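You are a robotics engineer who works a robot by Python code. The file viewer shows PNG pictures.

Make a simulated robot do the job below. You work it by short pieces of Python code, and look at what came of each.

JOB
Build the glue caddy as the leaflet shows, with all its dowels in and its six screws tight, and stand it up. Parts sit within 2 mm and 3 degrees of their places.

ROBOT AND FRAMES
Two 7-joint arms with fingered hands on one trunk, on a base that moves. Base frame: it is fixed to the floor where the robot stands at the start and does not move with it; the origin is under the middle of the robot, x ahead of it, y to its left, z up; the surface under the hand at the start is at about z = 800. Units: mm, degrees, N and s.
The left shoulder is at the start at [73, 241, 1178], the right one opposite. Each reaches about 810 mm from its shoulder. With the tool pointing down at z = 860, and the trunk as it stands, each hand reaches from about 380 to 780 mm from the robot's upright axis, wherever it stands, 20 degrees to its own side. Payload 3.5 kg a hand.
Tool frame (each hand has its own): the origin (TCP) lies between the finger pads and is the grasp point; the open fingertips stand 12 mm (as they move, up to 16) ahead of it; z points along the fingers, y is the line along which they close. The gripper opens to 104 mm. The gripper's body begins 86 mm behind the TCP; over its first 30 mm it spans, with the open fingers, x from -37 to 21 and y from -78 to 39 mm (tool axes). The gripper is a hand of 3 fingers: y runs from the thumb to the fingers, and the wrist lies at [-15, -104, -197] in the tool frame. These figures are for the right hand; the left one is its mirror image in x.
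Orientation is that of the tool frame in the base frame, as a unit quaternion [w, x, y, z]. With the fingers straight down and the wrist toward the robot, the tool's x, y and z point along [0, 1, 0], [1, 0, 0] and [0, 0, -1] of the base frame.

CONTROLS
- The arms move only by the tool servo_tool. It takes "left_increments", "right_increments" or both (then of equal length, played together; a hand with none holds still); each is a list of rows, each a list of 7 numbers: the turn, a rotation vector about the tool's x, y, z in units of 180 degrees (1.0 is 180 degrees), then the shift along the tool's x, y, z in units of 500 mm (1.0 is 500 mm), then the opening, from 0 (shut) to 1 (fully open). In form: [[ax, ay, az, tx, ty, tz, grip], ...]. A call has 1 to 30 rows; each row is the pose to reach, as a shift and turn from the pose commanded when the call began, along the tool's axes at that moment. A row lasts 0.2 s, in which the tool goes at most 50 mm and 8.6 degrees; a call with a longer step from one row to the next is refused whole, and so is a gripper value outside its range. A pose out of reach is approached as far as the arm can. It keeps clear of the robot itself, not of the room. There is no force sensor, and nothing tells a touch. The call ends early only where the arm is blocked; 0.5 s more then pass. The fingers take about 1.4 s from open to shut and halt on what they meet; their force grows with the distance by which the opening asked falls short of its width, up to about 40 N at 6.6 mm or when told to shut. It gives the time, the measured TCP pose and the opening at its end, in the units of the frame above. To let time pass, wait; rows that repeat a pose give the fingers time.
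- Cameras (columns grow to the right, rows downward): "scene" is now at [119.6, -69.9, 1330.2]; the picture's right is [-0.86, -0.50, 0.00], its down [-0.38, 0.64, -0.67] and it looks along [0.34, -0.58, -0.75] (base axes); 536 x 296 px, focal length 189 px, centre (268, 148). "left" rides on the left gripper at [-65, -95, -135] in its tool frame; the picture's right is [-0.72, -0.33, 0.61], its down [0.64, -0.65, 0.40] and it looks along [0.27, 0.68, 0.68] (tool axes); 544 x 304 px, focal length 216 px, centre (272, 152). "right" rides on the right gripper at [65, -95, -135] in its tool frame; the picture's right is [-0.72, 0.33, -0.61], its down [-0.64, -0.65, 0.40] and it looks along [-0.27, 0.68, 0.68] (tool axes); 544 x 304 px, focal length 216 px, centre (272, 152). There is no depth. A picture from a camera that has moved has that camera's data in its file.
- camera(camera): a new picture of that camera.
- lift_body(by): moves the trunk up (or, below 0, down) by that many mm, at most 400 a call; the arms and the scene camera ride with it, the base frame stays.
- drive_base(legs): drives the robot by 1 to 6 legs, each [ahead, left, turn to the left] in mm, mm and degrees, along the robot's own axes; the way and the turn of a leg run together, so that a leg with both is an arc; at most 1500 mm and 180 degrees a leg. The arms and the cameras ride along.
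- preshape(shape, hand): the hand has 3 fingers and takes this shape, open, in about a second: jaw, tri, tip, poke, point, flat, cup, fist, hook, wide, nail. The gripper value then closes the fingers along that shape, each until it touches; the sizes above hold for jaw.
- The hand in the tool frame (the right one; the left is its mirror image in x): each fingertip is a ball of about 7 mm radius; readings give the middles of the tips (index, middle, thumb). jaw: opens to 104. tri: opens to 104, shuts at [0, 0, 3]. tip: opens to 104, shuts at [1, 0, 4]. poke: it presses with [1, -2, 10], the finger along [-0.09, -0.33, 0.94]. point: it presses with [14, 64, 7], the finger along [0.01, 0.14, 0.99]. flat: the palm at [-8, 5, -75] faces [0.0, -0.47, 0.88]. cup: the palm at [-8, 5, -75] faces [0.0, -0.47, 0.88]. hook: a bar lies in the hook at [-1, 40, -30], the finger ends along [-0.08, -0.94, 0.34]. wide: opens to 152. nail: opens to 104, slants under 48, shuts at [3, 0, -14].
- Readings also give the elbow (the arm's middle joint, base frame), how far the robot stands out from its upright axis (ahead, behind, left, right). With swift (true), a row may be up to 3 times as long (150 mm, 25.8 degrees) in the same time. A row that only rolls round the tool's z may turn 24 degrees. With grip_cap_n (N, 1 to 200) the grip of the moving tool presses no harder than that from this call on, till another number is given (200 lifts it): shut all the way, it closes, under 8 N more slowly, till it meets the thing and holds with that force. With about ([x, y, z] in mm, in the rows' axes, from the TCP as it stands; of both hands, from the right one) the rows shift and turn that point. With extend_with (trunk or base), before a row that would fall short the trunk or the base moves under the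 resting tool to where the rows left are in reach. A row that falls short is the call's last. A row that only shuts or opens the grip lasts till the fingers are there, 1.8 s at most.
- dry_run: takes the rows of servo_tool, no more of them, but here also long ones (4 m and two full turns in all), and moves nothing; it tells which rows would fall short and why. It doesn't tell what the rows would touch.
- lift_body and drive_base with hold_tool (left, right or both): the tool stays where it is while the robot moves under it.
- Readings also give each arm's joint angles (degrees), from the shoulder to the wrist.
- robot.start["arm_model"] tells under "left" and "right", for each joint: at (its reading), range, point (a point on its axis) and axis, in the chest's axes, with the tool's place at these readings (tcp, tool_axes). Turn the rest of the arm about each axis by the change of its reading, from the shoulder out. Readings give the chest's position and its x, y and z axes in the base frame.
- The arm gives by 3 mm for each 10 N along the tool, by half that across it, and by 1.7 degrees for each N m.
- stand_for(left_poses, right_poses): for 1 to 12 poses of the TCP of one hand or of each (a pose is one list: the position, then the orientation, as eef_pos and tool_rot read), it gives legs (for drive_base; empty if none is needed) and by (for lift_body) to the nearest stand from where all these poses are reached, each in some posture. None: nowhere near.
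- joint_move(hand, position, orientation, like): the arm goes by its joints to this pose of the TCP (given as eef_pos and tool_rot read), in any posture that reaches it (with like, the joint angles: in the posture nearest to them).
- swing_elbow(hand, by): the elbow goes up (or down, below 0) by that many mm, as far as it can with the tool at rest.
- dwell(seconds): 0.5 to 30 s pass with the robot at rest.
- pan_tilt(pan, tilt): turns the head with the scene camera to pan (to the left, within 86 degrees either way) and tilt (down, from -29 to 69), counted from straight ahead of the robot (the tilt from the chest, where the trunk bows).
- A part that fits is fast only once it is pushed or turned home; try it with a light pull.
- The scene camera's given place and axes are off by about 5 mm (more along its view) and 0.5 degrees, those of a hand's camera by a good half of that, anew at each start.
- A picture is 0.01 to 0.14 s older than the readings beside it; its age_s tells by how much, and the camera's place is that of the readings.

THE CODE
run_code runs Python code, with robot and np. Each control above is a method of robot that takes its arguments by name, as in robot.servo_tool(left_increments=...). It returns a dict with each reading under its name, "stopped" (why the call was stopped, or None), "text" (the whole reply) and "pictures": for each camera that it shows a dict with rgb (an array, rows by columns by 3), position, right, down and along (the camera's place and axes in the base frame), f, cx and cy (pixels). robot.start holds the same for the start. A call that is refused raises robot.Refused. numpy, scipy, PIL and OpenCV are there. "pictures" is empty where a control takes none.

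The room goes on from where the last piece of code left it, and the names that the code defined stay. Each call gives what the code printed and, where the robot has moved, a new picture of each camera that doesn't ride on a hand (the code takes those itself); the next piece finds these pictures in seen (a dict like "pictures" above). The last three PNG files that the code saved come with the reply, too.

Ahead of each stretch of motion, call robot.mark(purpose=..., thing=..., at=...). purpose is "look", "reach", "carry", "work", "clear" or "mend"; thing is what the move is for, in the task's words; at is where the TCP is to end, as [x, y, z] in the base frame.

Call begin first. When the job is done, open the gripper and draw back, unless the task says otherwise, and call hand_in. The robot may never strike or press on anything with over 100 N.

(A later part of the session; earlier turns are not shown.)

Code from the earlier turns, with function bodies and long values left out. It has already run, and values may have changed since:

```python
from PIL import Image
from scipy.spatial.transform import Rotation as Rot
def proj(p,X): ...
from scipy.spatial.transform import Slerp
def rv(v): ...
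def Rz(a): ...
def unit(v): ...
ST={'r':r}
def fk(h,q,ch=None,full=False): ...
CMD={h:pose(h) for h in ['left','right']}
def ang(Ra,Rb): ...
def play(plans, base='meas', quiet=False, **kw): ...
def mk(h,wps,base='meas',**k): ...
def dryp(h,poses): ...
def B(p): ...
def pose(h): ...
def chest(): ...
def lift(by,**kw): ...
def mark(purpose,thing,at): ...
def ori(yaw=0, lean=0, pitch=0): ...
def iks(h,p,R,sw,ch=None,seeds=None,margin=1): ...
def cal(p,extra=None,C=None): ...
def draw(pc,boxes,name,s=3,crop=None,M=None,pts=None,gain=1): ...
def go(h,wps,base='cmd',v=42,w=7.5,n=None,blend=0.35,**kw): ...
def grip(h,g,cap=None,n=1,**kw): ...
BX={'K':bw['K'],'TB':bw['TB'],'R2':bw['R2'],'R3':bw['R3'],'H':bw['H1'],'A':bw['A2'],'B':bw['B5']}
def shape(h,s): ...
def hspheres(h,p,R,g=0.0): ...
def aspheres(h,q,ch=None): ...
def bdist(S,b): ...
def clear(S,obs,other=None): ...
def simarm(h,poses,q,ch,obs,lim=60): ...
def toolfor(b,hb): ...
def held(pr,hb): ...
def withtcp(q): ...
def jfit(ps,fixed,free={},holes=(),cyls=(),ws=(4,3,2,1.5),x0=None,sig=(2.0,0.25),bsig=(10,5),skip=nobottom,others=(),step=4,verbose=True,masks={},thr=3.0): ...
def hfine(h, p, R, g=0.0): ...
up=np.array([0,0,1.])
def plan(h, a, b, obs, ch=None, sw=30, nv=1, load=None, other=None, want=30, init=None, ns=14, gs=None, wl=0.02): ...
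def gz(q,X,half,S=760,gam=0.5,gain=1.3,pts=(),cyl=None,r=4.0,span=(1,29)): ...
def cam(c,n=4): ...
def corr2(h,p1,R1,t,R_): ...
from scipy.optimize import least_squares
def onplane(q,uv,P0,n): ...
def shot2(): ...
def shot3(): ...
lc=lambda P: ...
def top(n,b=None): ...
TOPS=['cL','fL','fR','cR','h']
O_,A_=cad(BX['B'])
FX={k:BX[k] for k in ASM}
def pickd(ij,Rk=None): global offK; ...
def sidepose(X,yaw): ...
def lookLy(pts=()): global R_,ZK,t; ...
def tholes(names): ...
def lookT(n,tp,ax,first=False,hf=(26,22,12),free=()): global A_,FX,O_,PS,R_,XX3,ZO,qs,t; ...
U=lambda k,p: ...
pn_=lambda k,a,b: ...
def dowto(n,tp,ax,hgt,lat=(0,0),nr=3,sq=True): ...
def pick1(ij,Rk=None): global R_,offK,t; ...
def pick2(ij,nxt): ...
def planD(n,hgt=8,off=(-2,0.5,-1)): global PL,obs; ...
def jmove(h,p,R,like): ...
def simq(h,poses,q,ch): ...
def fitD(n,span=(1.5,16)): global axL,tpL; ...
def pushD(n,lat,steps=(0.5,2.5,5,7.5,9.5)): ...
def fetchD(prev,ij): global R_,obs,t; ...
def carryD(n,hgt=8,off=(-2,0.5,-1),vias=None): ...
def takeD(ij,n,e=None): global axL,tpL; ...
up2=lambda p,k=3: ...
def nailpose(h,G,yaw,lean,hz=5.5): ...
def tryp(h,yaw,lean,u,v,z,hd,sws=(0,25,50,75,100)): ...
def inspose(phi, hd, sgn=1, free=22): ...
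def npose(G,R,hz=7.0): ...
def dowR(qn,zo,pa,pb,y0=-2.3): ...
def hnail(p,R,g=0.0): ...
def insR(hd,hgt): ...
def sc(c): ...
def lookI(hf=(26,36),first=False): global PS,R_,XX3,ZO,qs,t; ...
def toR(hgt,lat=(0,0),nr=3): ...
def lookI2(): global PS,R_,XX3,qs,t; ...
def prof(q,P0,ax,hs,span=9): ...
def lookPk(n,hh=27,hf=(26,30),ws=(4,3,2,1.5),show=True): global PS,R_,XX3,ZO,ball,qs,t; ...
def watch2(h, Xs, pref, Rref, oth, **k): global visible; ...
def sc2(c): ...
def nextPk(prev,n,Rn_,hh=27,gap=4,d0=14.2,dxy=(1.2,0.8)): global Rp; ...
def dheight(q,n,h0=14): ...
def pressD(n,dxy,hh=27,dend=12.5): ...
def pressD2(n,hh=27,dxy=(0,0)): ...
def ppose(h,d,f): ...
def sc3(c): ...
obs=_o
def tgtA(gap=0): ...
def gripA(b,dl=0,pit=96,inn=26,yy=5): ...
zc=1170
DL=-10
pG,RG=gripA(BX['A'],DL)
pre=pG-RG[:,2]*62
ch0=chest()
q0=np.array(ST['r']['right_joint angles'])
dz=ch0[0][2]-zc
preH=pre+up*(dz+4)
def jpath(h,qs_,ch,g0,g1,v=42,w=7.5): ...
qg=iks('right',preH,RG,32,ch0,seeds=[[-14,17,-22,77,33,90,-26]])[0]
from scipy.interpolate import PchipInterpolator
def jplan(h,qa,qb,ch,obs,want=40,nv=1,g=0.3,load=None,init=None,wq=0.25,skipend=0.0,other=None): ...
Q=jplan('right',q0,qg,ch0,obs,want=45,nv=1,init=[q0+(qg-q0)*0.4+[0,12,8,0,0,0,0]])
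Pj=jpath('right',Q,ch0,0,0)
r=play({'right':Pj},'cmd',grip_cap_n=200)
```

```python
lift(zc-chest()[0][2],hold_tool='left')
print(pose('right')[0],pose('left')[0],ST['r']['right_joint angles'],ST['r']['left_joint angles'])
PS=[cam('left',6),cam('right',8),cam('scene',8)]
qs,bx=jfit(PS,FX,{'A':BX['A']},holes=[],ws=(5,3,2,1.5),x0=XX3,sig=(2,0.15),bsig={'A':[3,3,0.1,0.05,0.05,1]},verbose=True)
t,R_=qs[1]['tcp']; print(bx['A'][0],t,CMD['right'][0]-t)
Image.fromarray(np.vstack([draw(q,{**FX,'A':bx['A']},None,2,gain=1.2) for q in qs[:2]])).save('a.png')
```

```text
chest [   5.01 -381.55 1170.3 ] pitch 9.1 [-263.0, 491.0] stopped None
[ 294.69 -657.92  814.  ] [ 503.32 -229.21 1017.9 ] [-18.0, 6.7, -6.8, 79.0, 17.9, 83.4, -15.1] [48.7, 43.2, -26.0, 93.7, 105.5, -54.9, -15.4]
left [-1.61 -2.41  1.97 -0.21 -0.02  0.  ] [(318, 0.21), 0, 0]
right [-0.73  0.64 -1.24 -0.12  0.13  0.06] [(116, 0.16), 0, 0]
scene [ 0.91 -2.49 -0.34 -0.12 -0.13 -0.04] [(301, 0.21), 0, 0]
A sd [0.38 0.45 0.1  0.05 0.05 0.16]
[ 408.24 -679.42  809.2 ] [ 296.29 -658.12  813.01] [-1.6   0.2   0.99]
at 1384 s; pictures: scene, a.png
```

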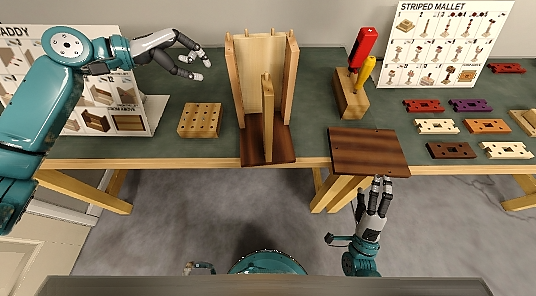

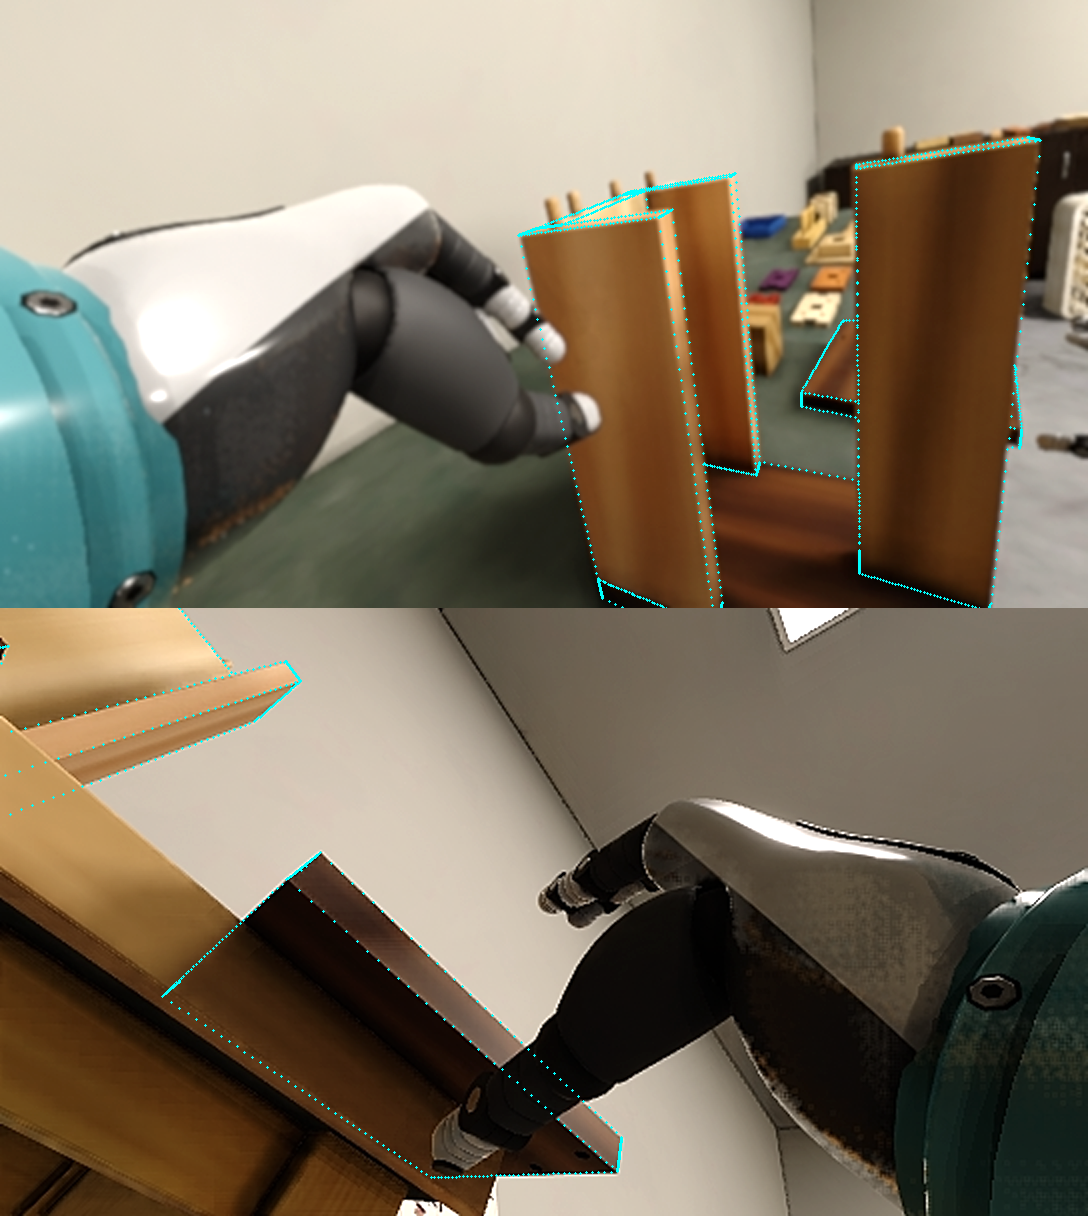

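```python
BX['A']=bx['A']; pG,RG=gripA(BX['A'],DL); print(pG)
q=qs[1]
for uv in ((260/2,(936-608)/2),(400/2,(1067-608)/2),(330/2,(1000-608)/2)): print(onplane(q,uv,np.array([0,0,800.2]),up).round(1))
Ps=[np.array([u_,v_,800.2]) for u_ in (366,372) for v_ in (-590,-620,-650,-680)]
Image.fromarray(gz(q,np.array([360,-640,800.]),70,S=900,gam=0.5,gain=1.8,pts=Ps)[0]).save('a.png')
```

```text
[ 354.59 -671.51  809.2 ]
[ 375.4 -581.4  800.2]
[ 385.1 -671.4  800.2]
[ 378.7 -620.9  800.2]
at 1384 s; pictures: a.png
```

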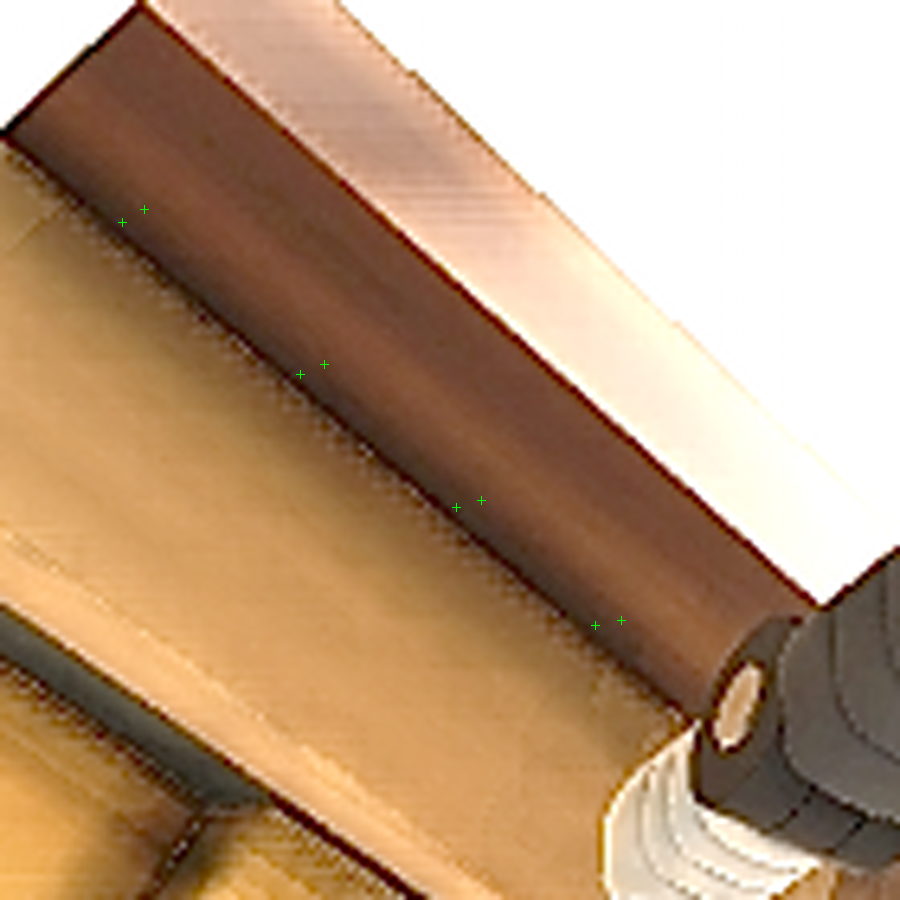

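```python
pG,RG=gripA(BX['A'],DL,inn=28); pc,Rc=corr2('right',pG,RG,t,R_)
pc=pc+[0.8,0,0.0]
r=go('right',[(pc-unit(RG[:,2]*[1,1,0])*30,Rc,0.55),(pc,Rc,0.36)],n=5)
PS=[cam('left',6),cam('right',8),cam('scene',8)]
qs,bx=jfit(PS,FX,{'A':BX['A']},holes=[],ws=(4,3,2,1.5),x0=[q['x'] for q in qs],sig=(2,0.15),bsig={'A':[.5,.5,0.1,0.05,0.05,.3]},verbose=False)
t,R_=qs[1]['tcp']; ft=np.array(ST['r']['right_fingertips']); print(t,pG,[(t+R_@f).round(1) for f in ft])
draw(qs[1],{'A':bx['A']},'a.png',2,gain=1.5);
```

```text
right p [ 356.92 -672.75  810.1 ] z [ 0.97 -0.23  0.1 ] y [-0.1   0.03  0.99] open 40.2 cmd-meas [-1.14  1.34  0.09] 0.37 q [-7.0, 12.4, -13.7, 71.9, 27.0, 82.4, -19.6]
t 1385.3 stopped None
[ 358.24 -672.53  810.28] [ 356.58 -671.61  809.2 ] [array([ 360.5, -666.9,  835.4]), array([ 357. , -683.8,  836.8]), array([ 363.6, -674.1,  783.8])]
at 1385 s; pictures: scene, a.png
```

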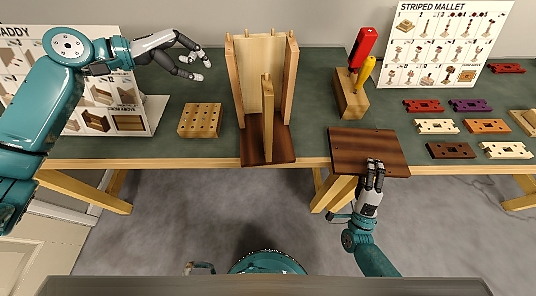

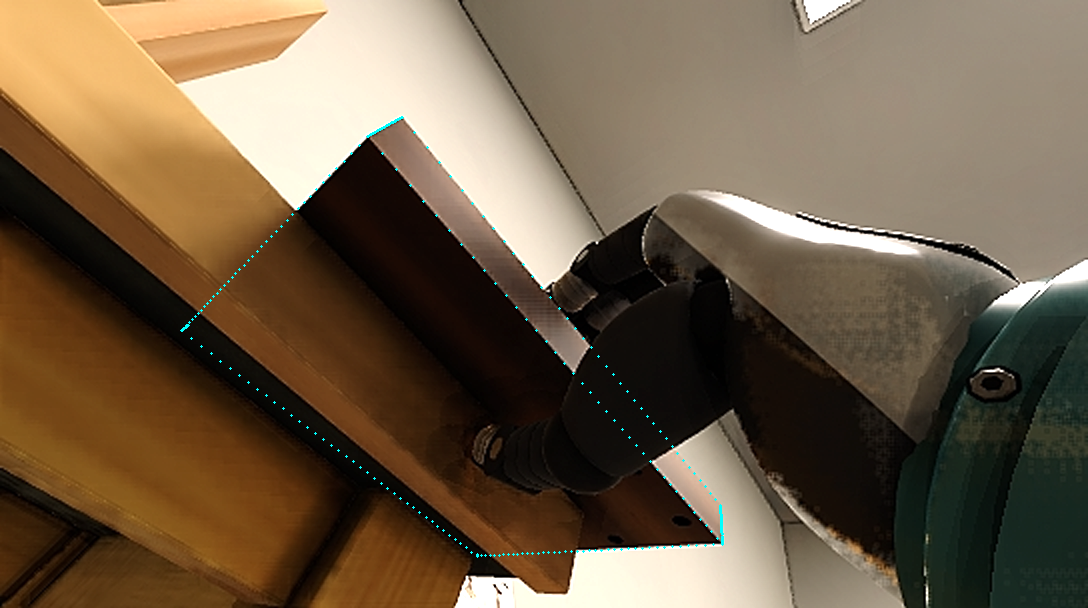

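```python
pc,Rc=CMD['right']; pc=pc+[-0.8,0.3,-0.6]
r=play({'right':[(pc,Rc,0.36)]},'cmd',quiet=True)
r=grip('right',0.0,cap=200); print(r['right_opening'])
r=play({'right':[(pc,Rc,0)]},'cmd',quiet=True); print(r['right_opening'],r['right_fingertips'])
t1,R1=pose('right'); hbA=(R1.T@(BX['A'][0]-t1-(t-pose('right')[0])*0),R1.T@BX['A'][1],BX['A'][2])
mark('carry','second end panel',gripA(tgtA(15),DL)[0])
r=play({'right':[(pc+up*d,Rc,0) for d in (3,8,16,26)]},'cmd'); print(r['right_opening'],r['right_fingertips'])
def lookA(ws=(8,6,4,3,2,1.5),bs=[3,3,3,4,4,2],show=True,cams=(0,1)):
    global PS,qs,bx,t,R_,hbA,XX3
    PS=[cam('left',6),cam('right',8),cam('scene',8)]
    An=held(withtcp(cal(PS[1],XX3[1]))['tcp'],hbA)
    qs,bx=jfit(PS,FX,{'A':An},holes=[],ws=ws,x0=XX3,sig=(2,0.15),bsig={'A':bs},verbose=False); XX3=[q['x'] for q in qs]
    t,R_=qs[1]['tcp']; b=bx['A']; hbA=(R_.T@(b[0]-t),R_.T@b[1],b[2])
    print('A',b[0].round(1),'normal',b[1][:,2].round(3),'hd',np.degrees(np.arctan2(b[1][1,0],b[1][0,0])).round(2),'cmd-true',(CMD['right'][0]-t).round(1),'in hand',hbA[0].round(1))
    if show: Image.fromarray(np.vstack([draw(qs[i],{**FX,'A':b},None,2,gain=1.4) for i in cams])).save('a.png')
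XX3=[q['x'] for q in qs]; lookA(cams=(1,2)) if 0 else lookA()
```

```text
right p [ 355.19 -673.01  809.9 ] z [ 0.97 -0.23  0.1 ] y [-0.1   0.03  0.99] open 8.8 cmd-meas [-0.21  1.89 -0.31] 0.21 q [-7.0, 12.3, -13.8, 71.7, 26.9, 82.6, -19.6]
t 1387.5 stopped None
tips [[5.8, 12.3, 4.5], [-6.6, 11.2, 4.1], [1.1, -14.0, 2.3]]
8.8
8.4 [[5.0, 10.8, 4.2], [-6.3, 12.4, 4.0], [1.1, -14.0, 2.3]]
right p [ 355.6  -672.41  834.4 ] z [ 0.97 -0.23  0.1 ] y [-0.09  0.03  0.99] open 8.1 cmd-meas [-0.62  1.3   1.19] 0.54 q [-10.7, 13.4, -12.7, 81.1, 27.7, 77.0, -22.1]
t 1389.0 stopped None
8.1 [[7.1, 9.8, 3.5], [-5.8, 10.5, 4.0], [1.0, -15.7, 1.9]]
A [ 408.  -678.8  829.6] normal [0.04 0.01 1.  ] hd -2.97 cmd-true [-1.7  1.1  3. ] in hand [ 5.4 -7.8 51. ]
at 1389 s; pictures: scene, a.png
```

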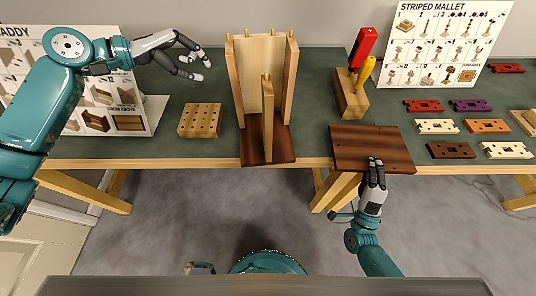

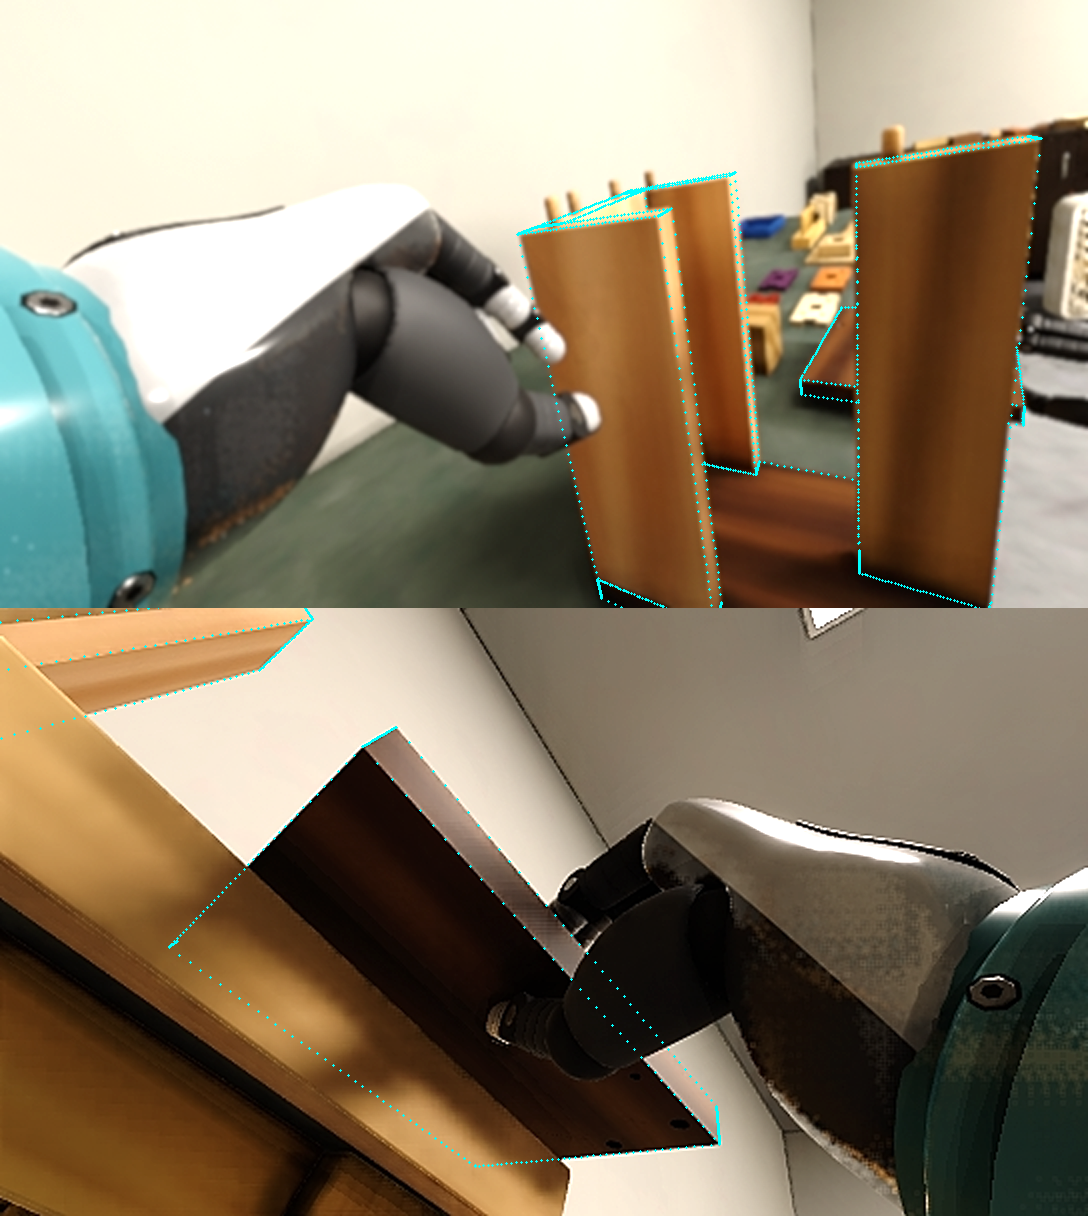

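```python
obs.pop('A',None)
ptsA=np.array([[x,y,0] for x in np.linspace(-73,73,6) for y in np.linspace(-98,98,7) if abs(x)>70 or abs(y)>95 or True],float)
loadA=np.c_[hbA[0]+ptsA@hbA[1].T,np.full(len(ptsA),12.)]
pF,RF=toolfor(tgtA(14.5+12),hbA); print(pF,RF[:,2])
a=(CMD['right'][0],CMD['right'][1],0); sl=Slerp([0,1],Rot.from_matrix([a[1],RF]))
SL=np.vstack([hfine('left',*CMD['left'],0.2)])
init=[(np.array([375,-700,985.]),sl(0.25).as_matrix(),0),(np.array([432,-610,1135.]),sl(0.72).as_matrix(),0),(pF+[2,-25,22],sl(0.97).as_matrix(),0)]
V=plan('right',a,(pF,RF,0),obs,sw=40,load=loadA,want=32,init=init,ns=18,other=SL)
PR=mk('right',V,'cmd',v=36,w=6); q=simarm('right',PR,np.array(ST['r']['right_joint angles']),chest(),obs); print(simq('right',PR,np.array(ST['r']['right_joint angles']),chest()))
print([round(min(clear(np.c_[x[0]+loadA[:,:3]@x[1].T,loadA[:,3]],obs).values())) for x in PR])
print([round(min(clear(hfine('right',*x[:2],0.1),obs).values())) for x in PR]); print(dryp('right',PR))
```

```text
[ 469.88 -425.93 1104.54] [0.08 0.99 0.13]
via [([363.0, -702.0, 995.0], 2), ([428.0, -612.0, 1140.0], 1), ([472.0, -447.0, 1131.0], 2)] viol 0.0
 n 20 err 0.0 jm 28 [ 54.  30. -53.  79.  13.  61.  61.] sw 58 elbow [ 229. -752.  986.] {'table': (30, 0), 'yellow': (56, 19), 'R3': (21, 19), 'H': (57, 19)}
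(array([ 53.99,  29.67, -52.84,  78.91,  12.84,  61.  ,  61.23]), 28, np.float64(0.0), 9)
[36, 43, 58, 67, 60, 47, 34, 36, 50, 70, 75, 73, 67, 62, 48, 42, 40, 38, 21, 10]
[30, 58, 85, 112, 129, 136, 133, 131, 130, 133, 138, 146, 152, 153, 126, 97, 71, 47, 29, 24]
every row is in reach
right fingertips at the last pose, as now bent (base frame): [[271.0, -562.0, 1117.0], [282.0, -567.0, 1118.0], [277.0, -563.0, 1092.0]]
None
at 1389 s; pictures: scene
```

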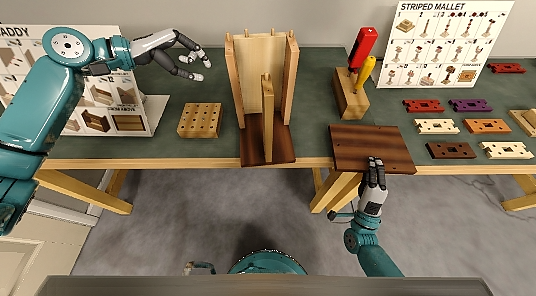

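```python
r=play({'right':PR[:18]},'cmd'); print('short' in r['text'],r['right_opening'],r['right_fingertips'])
lookA(bs=[3,3,3,5,5,4])
```

```text
right p [ 467.85 -464.49 1130.1 ] z [0.17 0.97 0.17] y [-0.01 -0.17  0.99] open 7.2 cmd-meas [0.32 2.33 1.53] 0.5 q [50.8, 35.8, -47.6, 87.3, 16.2, 56.3, 58.8]
t 1393.8 stopped None
False 7.2 [[7.2, 9.1, 3.6], [-10.8, 14.9, 4.8], [-7.8, -14.3, 1.2]]
A [ 474.7 -408.3 1132.1] normal [-0.09 -0.04  0.99] hd 93.08 cmd-true [ 0.1 -0.6 -0.3] in hand [ 2.3 -8.8 52.9]
at 1394 s; pictures: scene, a.png
```

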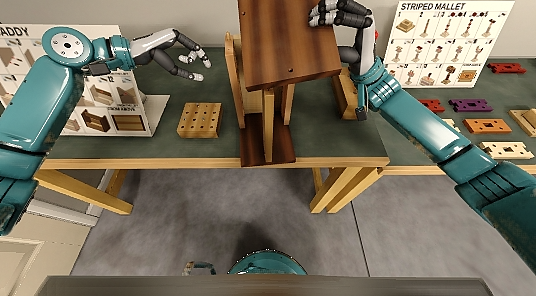

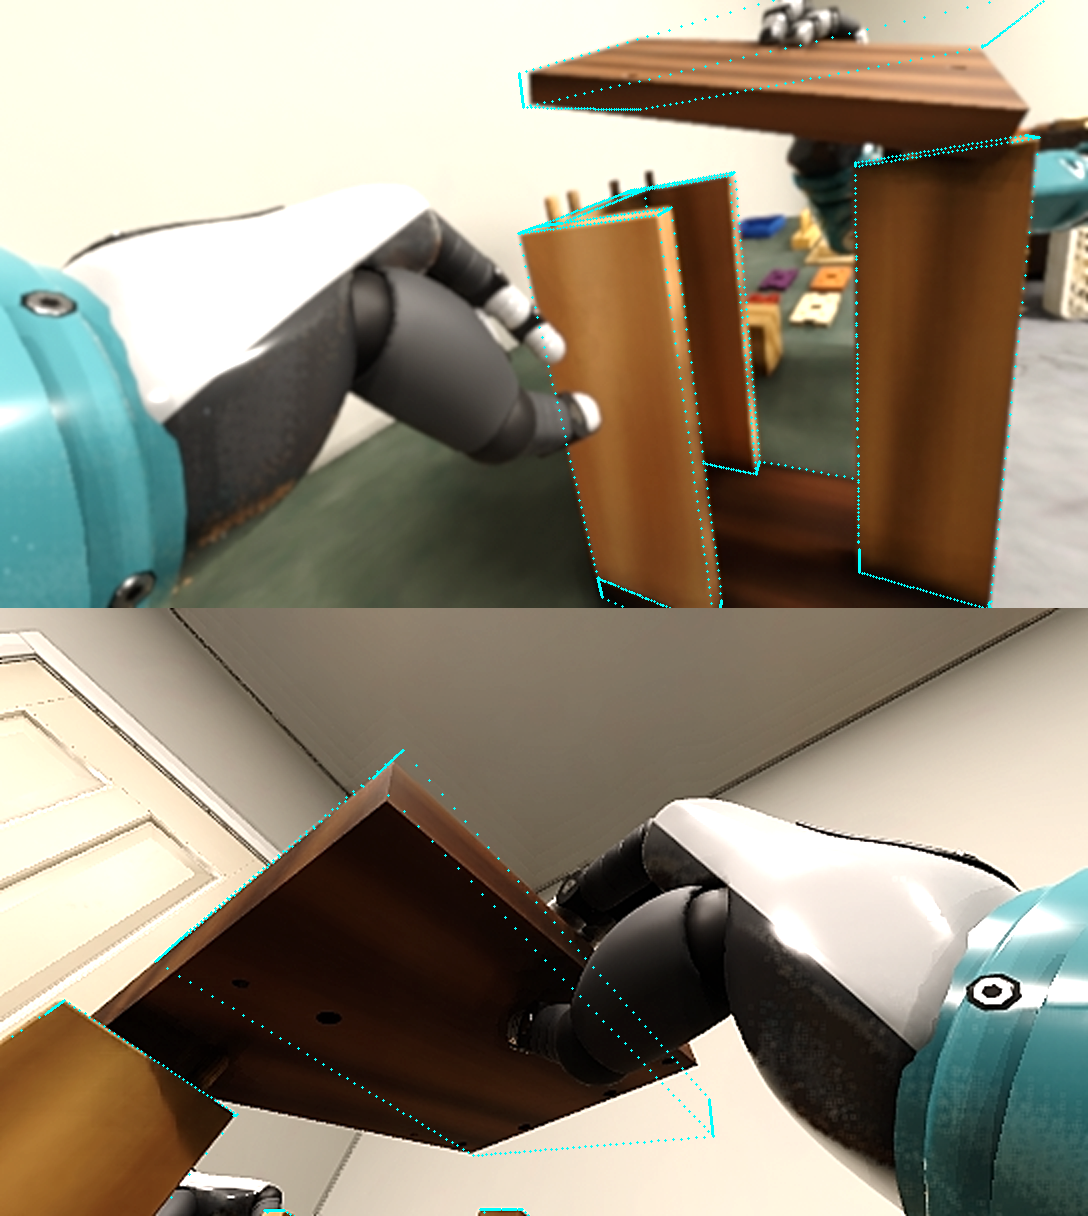

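```python
ql,qr,qsn=[withtcp(cal(p,x)) for p,x in zip(PS,XX3)]
# A frame: x -> left (+v), y -> toward the robot, z up
obsv=[(ql,(80,-105,9),(530,72)),(ql,(80,-105,-9),(530,104)),(ql,(80,105,9),(1028,110)),(ql,(-80,105,9),(982,47)),(ql,(-80,-105,9),(640,39)),
      (qr,(-80,105,9),(393,152)),(qr,(-80,105,-9),(387,192)),(qr,(-80,-105,-9),(697,455)),(qr,(80,-105,-9),(470,544))]
b0=bx['A']
def f(x):
    R=rv(x[3:])@b0[1]; return np.concatenate([proj(q,b0[0]+x[:3]+R@np.array(p,float))-(np.array(uv)/2-0.25) for q,p,uv in obsv])
s=least_squares(f,np.zeros(6)); print(s.fun.round(1)); An=(b0[0]+s.x[:3],rv(s.x[3:])@b0[1],b0[2])
qs,bx=jfit(PS,FX,{'A':An},holes=[],ws=(4,3,2,1.5),x0=XX3,sig=(2,0.15),bsig={'A':[3,3,3,2,2,2]},verbose=True); b=bx['A']; t,R_=qs[1]['tcp']
print(b[0].round(1),b[1].round(3)); hb0=hbA; hbA=(R_.T@(b[0]-t),R_.T@b[1],b[2]); print(hbA[0].round(1),hbA[1].round(2))
for n in TOPS: print(n,(b[1].T@(top(n)+up*14.3-b[0])).round(1))
print('handle top corners',[(b[1].T@(O_+A_@[l,Z,250]-b[0])).round(1) for l in (-9,9) for Z in (151,209)])
print('corners',[(b[0]+b[1]@[x,y,-9]).round() for x in (80,-80) for y in (105,-105)])
print('tips in panel',[(b[1].T@(t+R_@np.array(f_)-b[0])).round(1) for f_ in ST['r']['right_fingertips']])
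Image.fromarray(np.vstack([draw(qs[i],{**FX,'A':b},None,2,gain=1.4) for i in (0,1)])).save('a.png')
```

```text
[-1.2 -0.3 -0.2  0.8  1.7  0.6 -0.7 -0.6  0.9 -1.6  0.2  0.2 -0.2  0.5  1.5  0.2  1.3  0.3]
left [-0.12 -1.63  0.85 -0.04 -0.19  0.01] [(517, 0.24), 0, 0]
right [ 1.6   1.86  1.35  0.22 -0.01 -0.01] [(193, 0.09), 0, 0]
scene [ 0.91 -1.4  -0.63 -0.03 -0.16  0.05] [(253, 0.17), 0, 0]
A sd [0.14 0.29 0.13 0.08 0.05 0.1 ]
[ 474.8 -412.9 1124.2] [[-0.04 -0.94 -0.35]
 [ 0.98 -0.11  0.17]
 [-0.2  -0.34  0.92]]
[  2.4 -15.7  48.3] [[ 0.2   0.9   0.38]
 [-0.36 -0.3   0.89]
 [ 0.91 -0.31  0.26]]
cL [121.2 -64.6 -43.2]
fL [ 81.8 -74.7 -55.2]
fR [ 23.  -74.3 -67.4]
cR [-17.8 -63.6 -72.1]
h [42.7 72.5 -9.9]
handle top corners [array([ 37.6,  64.2, -29.5]), array([ 34. , 118.8, -10.4]), array([ 55.2,  64. , -25.8]), array([ 51.6, 118.7,  -6.7])]
corners [array([ 376., -347., 1065.]), array([ 573., -325., 1136.]), array([ 383., -504., 1096.]), array([ 580., -482., 1167.])]
tips in panel [array([-48.7,  10.9,  12.1]), array([-53.2,  -7.4,  10.7]), array([-45.6,   5. , -15. ])]
at 1394 s; pictures: a.png
```

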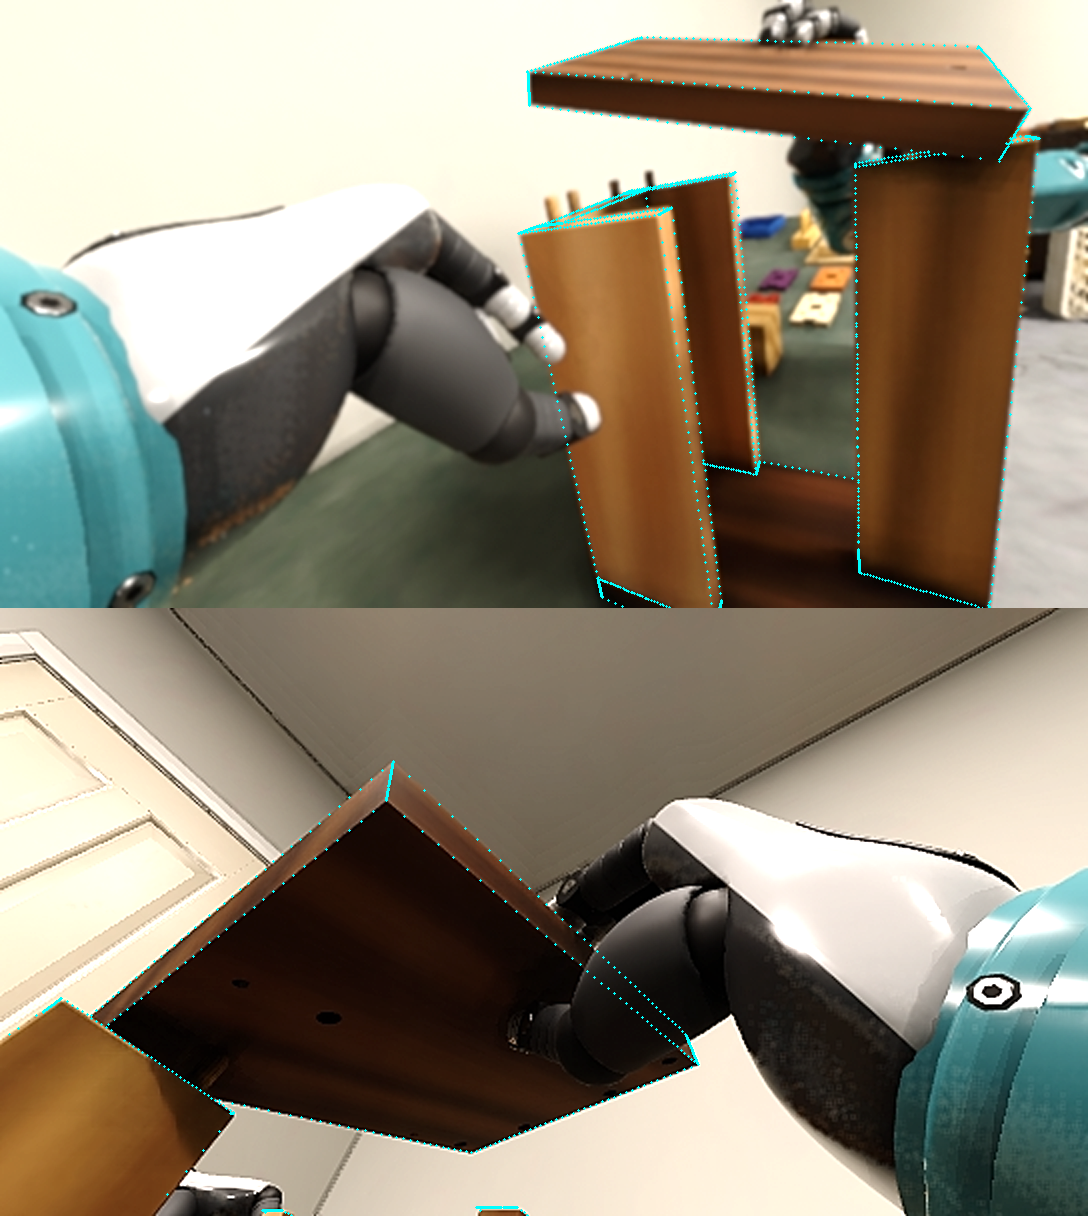

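```python
mark('mend','second end panel',pF-up*12)
tg=tgtA(14.5); Pp=np.array([-49,3.5,0.]); pT=tg[0]+tg[1]@Pp-RF@[0,-2,3]; print(pT,t,CMD['right'][0])
offA=CMD['right'][0]-t
pc,Rc=CMD['right']
W=[(np.array([pc[0]+1,pT[1]-14,pc[2]-2]),RF,0),(pT+offA+[0,-1,22],RF,0)]
PR=mk('right',W,'cmd',v=12); print(len(PR))
r=play({'right':PR},'cmd'); print('short' in r['text'],r['right_opening'],r['right_fingertips'])
def lookA2(guess=None,ws=(10,7,5,3,2,1.5),bs=[4,4,4,5,5,4]):
    global PS,qs,bx,t,R_,hbA,XX3,b
    PS=[cam('left',6),cam('right',8),cam('scene',8)]
    An=guess or held(withtcp(cal(PS[1],XX3[1]))['tcp'],hbA)
    qs,bx=jfit(PS,FX,{'A':An},holes=[],ws=ws,x0=XX3,sig=(2,0.15),bsig={'A':bs},verbose=True); XX3=[q['x'] for q in qs]
    t,R_=qs[1]['tcp']; b=bx['A']; hbA=(R_.T@(b[0]-t),R_.T@b[1],b[2])
    print('A',b[0].round(1),'normal',b[1][:,2].round(3),'hd',np.degrees(np.arctan2(b[1][1,0],b[1][0,0])).round(2),'cmd-true',(CMD['right'][0]-t).round(1))
    for n in TOPS:
        l_,Z_=(A_.T@(top(n)-O_))[:2]; print(n,(A_.T@(b[0]+b[1]@[l_,Z_-105,-9]-top(n))).round(1),end='  ')
    print(); Image.fromarray(np.vstack([draw(qs[i],{**FX,'A':b},None,2,gain=1.4) for i in (0,1)])).save('a.png')
Rg=Rz(96)@rv([-14,9,0]); pw=pose('right')[0]+RF@[0,-2,3]
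lookA2(guess=(pw-Rg@Pp,Rg,(160,210,18)))
```

```text
[ 469.78 -426.38 1093.28] [ 469.08 -462.89 1131.5 ] [ 468.16 -462.17 1131.63]
5
right p [ 468.99 -428.55 1114.1 ] z [0.08 0.99 0.13] y [ 0.01 -0.13  0.99] open 6.8 cmd-meas [-0.14  1.89  1.31] 0.26 q [54.3, 30.7, -52.0, 81.3, 13.1, 58.9, 61.6]
t 1395.8 stopped None
False 6.8 [[7.7, 11.3, 4.7], [-12.3, 8.8, 2.9], [4.6, -15.9, 2.2]]
left [ 0.33 -1.09  1.46 -0.03 -0.21  0.04] [(331, 0.27), 0, 0]
right [ 1.92  0.3   0.15 -0.13 -0.01  0.06] [(157, 0.25), 0, 0]
scene [ 0.39 -4.64  5.54  0.37 -0.1   0.03] [(156, 0.33), 0, 0]
A sd [0.15 0.39 0.19 0.14 0.11 0.16]
A [ 470.2 -379.7 1100.8] normal [-0.18  0.18  0.97] hd 96.61 cmd-true [-2.1  0.7 -0.9]
cL [-5.5 -0.9 22.8]  fL [-4.1 -1.2 32.9]  fR [-2.9 -1.8 45.2]  cR [-2.5 -2.3 51.8]  h [-10.2  -3.6  14.5]
at 1396 s; pictures: scene, a.png
```

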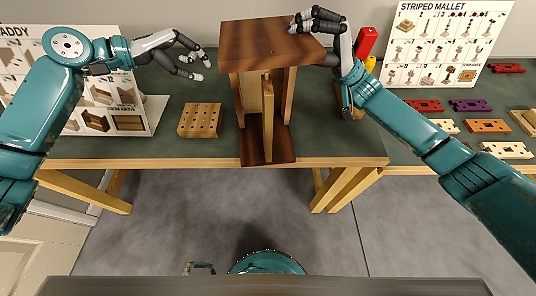

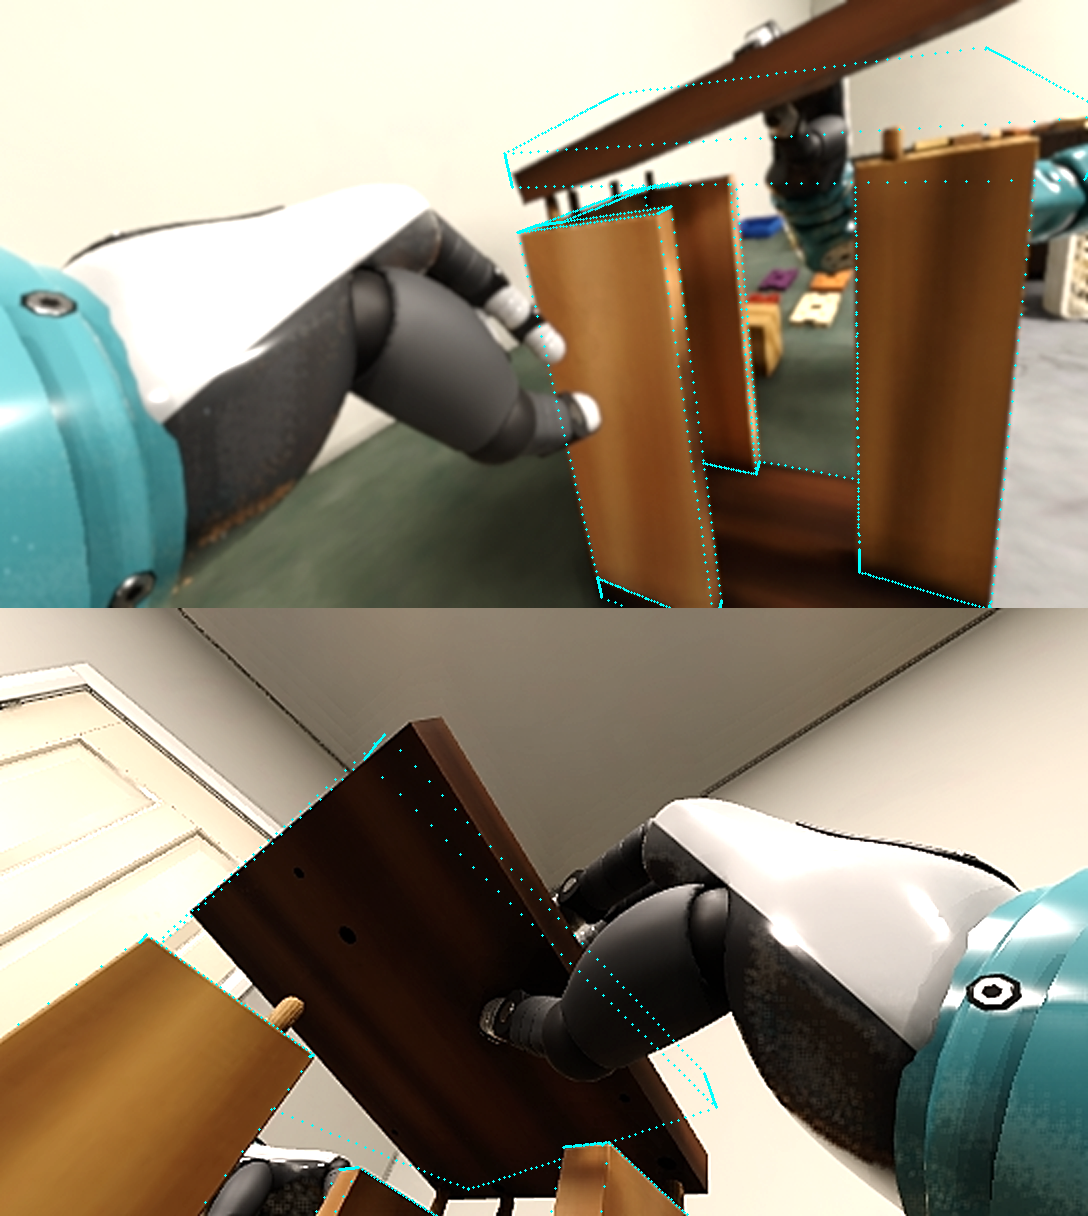

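```python
def cornerfit(obsv,b0):
    def f(x):
        R=rv(x[3:])@b0[1]; return np.concatenate([proj(q,b0[0]+x[:3]+R@np.array(p,float))-(np.array(uv)/2-0.25) for q,p,uv in obsv])
    s=least_squares(f,np.zeros(6)); print(s.fun.round(1)); return (b0[0]+s.x[:3],rv(s.x[3:])@b0[1],b0[2])
XX3=[np.array([-0.1,-1.6,0.9,-0.04,-0.19,0.01]),np.array([1.6,1.0,0.8,0.1,0,0]),np.array([0.9,-1.4,-0.6,-0.03,-0.16,0.05])]
ql,qr,qsn=[withtcp(cal(p,x)) for p,x in zip(PS,XX3)]
An=cornerfit([(qr,(-80,105,9),(441,110)),(qr,(-80,105,-9),(414,112)),(qr,(80,105,-9),(191,304)),(qr,(-80,-105,-9),(706,585)),(ql,(80,-105,9),(515,175)),(ql,(80,-105,-9),(525,202))],tgtA(30))
lookA2(guess=An,ws=(4,3,2,1.5),bs=[3,3,3,2,2,2])
print('tips in panel',[(b[1].T@(t+R_@np.array(f_)-b[0])).round(1) for f_ in ST['r']['right_fingertips']])
for n in TOPS: print(n,(b[1].T@(top(n)+up*14.3-b[0])).round(1))
```

```text
[ 1.1 -1.5 -0.9 -0.6 -0.6 -1.   0.8  0.  -3.3 -0.5 -1.5  2.4]
left [ 0.01 -1.67  0.8  -0.09 -0.24 -0.01] [(504, 0.3), 0, 0]
right [ 2.47  0.18 -0.17 -0.18 -0.1   0.07] [(263, 0.11), 0, 0]
scene [ 0.94 -2.19 -0.63 -0.05 -0.11 -0.13] [(250, 0.18), 0, 0]
A sd [0.12 0.18 0.1  0.06 0.06 0.09]
A [ 466.8 -375.6 1112.3] normal [0.18 0.05 0.98] hd 98.73 cmd-true [-2.2  1.1 -0.6]
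cL [ 1.9  8.2 18. ]  fL [ 2.5  6.5 16.7]  fR [ 2.5  3.7 17.8]  cR [ 2.1  1.6 20.7]  h [-4.2  2.2 46.4]  
tips in panel [array([-47.7,  12.8,  12.7]), array([-53.6,  -6.5,  13.1]), array([-46.7,   5. , -13.7])]
cL [ 68.8 -93.7 -11.2]
fL [  27.3 -102.7  -10.2]
fR [ -32.6 -100.2  -11.9]
cR [-73.1 -87.6 -15. ]
h [  4.7  51.6 -40. ]
at 1396 s; pictures: a.png
```

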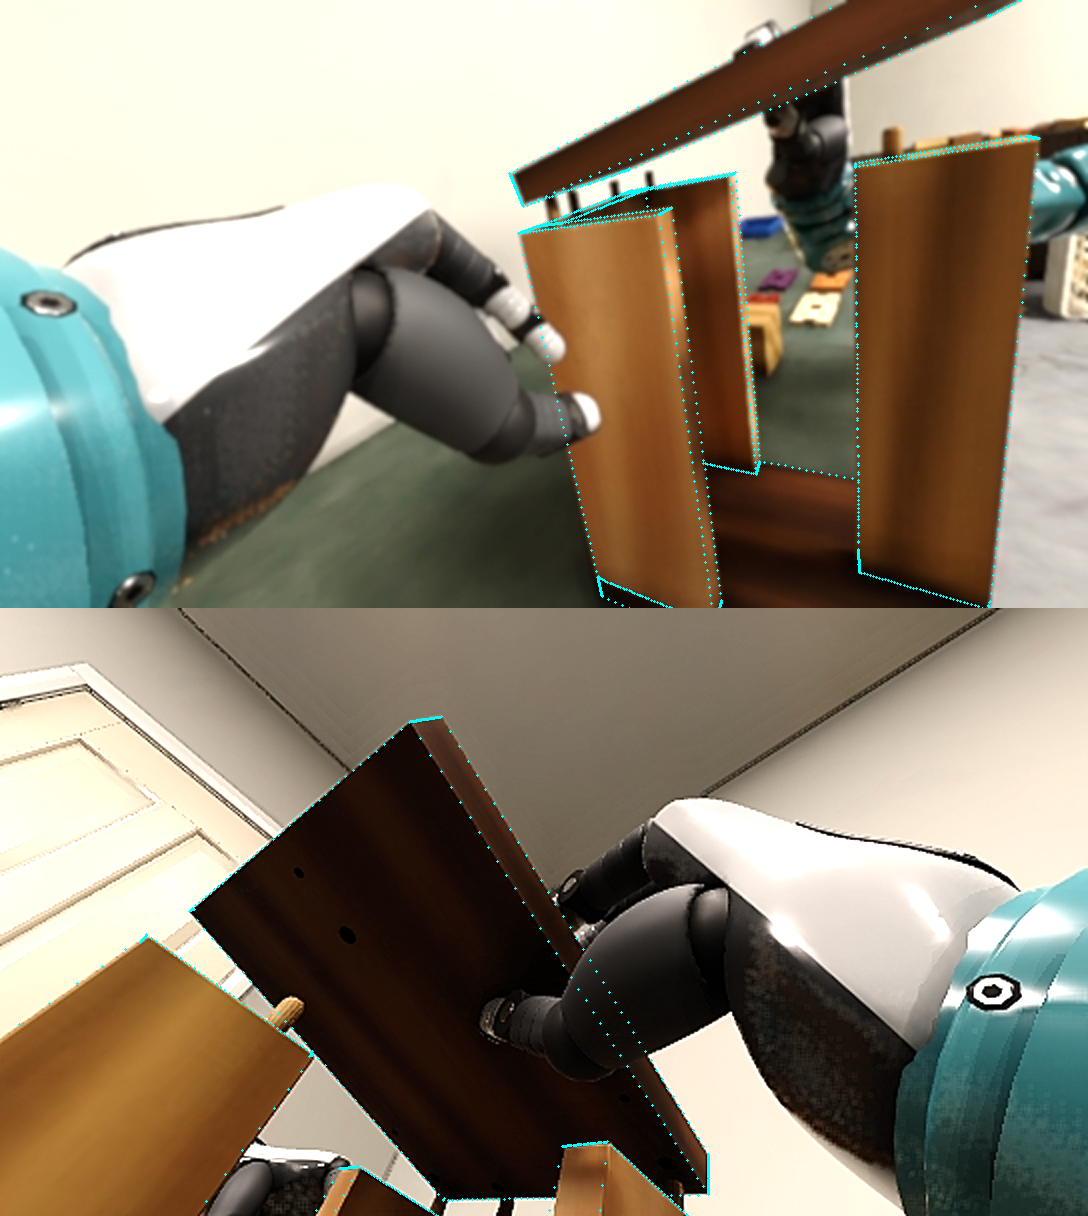

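```python
pc,Rc=CMD['right']; R2_=Rz(-2.4)@Rc
PR=mk('right',[(pc+[0.6,-0.3,-20.5],R2_,0)],'cmd',n=4)
r=play({'right':PR},'cmd'); print('short' in r['text'],r['right_opening'],r['right_fingertips'])
g_=tgtA(16); lookA2(guess=(g_[0],rv([0,1,0])@g_[1],g_[2]),ws=(8,6,4,3,2,1.5),bs=[4,4,3,3,3,3])
print('tips in panel',[(b[1].T@(t+R_@np.array(f_)-b[0])).round(1) for f_ in ST['r']['right_fingertips']])
```

```text
right p [ 468.46 -427.47 1093.4 ] z [0.12 0.98 0.13] y [ 0.   -0.13  0.99] open 6.4 cmd-meas [1.   0.51 1.51] 0.29 q [51.7, 30.2, -51.7, 80.6, 12.7, 59.6, 58.7]
t 1397.0 stopped None
False 6.4 [[6.7, 10.3, 3.7], [-13.4, 10.8, 4.3], [0.0, -16.2, 2.0]]
left [ 0.16 -1.45  1.16 -0.07 -0.24 -0.01] [(471, 0.3), 0, 0]
right [ 1.8  -0.21 -0.06  0.01 -0.04 -0.06] [(251, 0.12), 0, 0]
scene [ 0.92 -1.32  0.19  0.01 -0.11  0.03] [(221, 0.15), 0, 0]
A sd [0.1  0.22 0.16 0.11 0.06 0.09]
A [ 467.8 -375.6 1092.6] normal [-0.02  0.01  1.  ] hd 99.9 cmd-true [-1.   0.5 -0.3]
cL [ 3.9  5.5 15.7]  fL [ 4.8  2.7 16.6]  fR [ 4.9 -1.3 17.6]  cR [ 4.3 -4.1 18.1]  h [-5.7  0.3 14.4]  
tips in panel [array([-47.6,  11.7,  12.8]), array([-52.9,  -7.7,  12.6]), array([-47.3,   5.7, -13.9])]
at 1397 s; pictures: scene, a.png
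```

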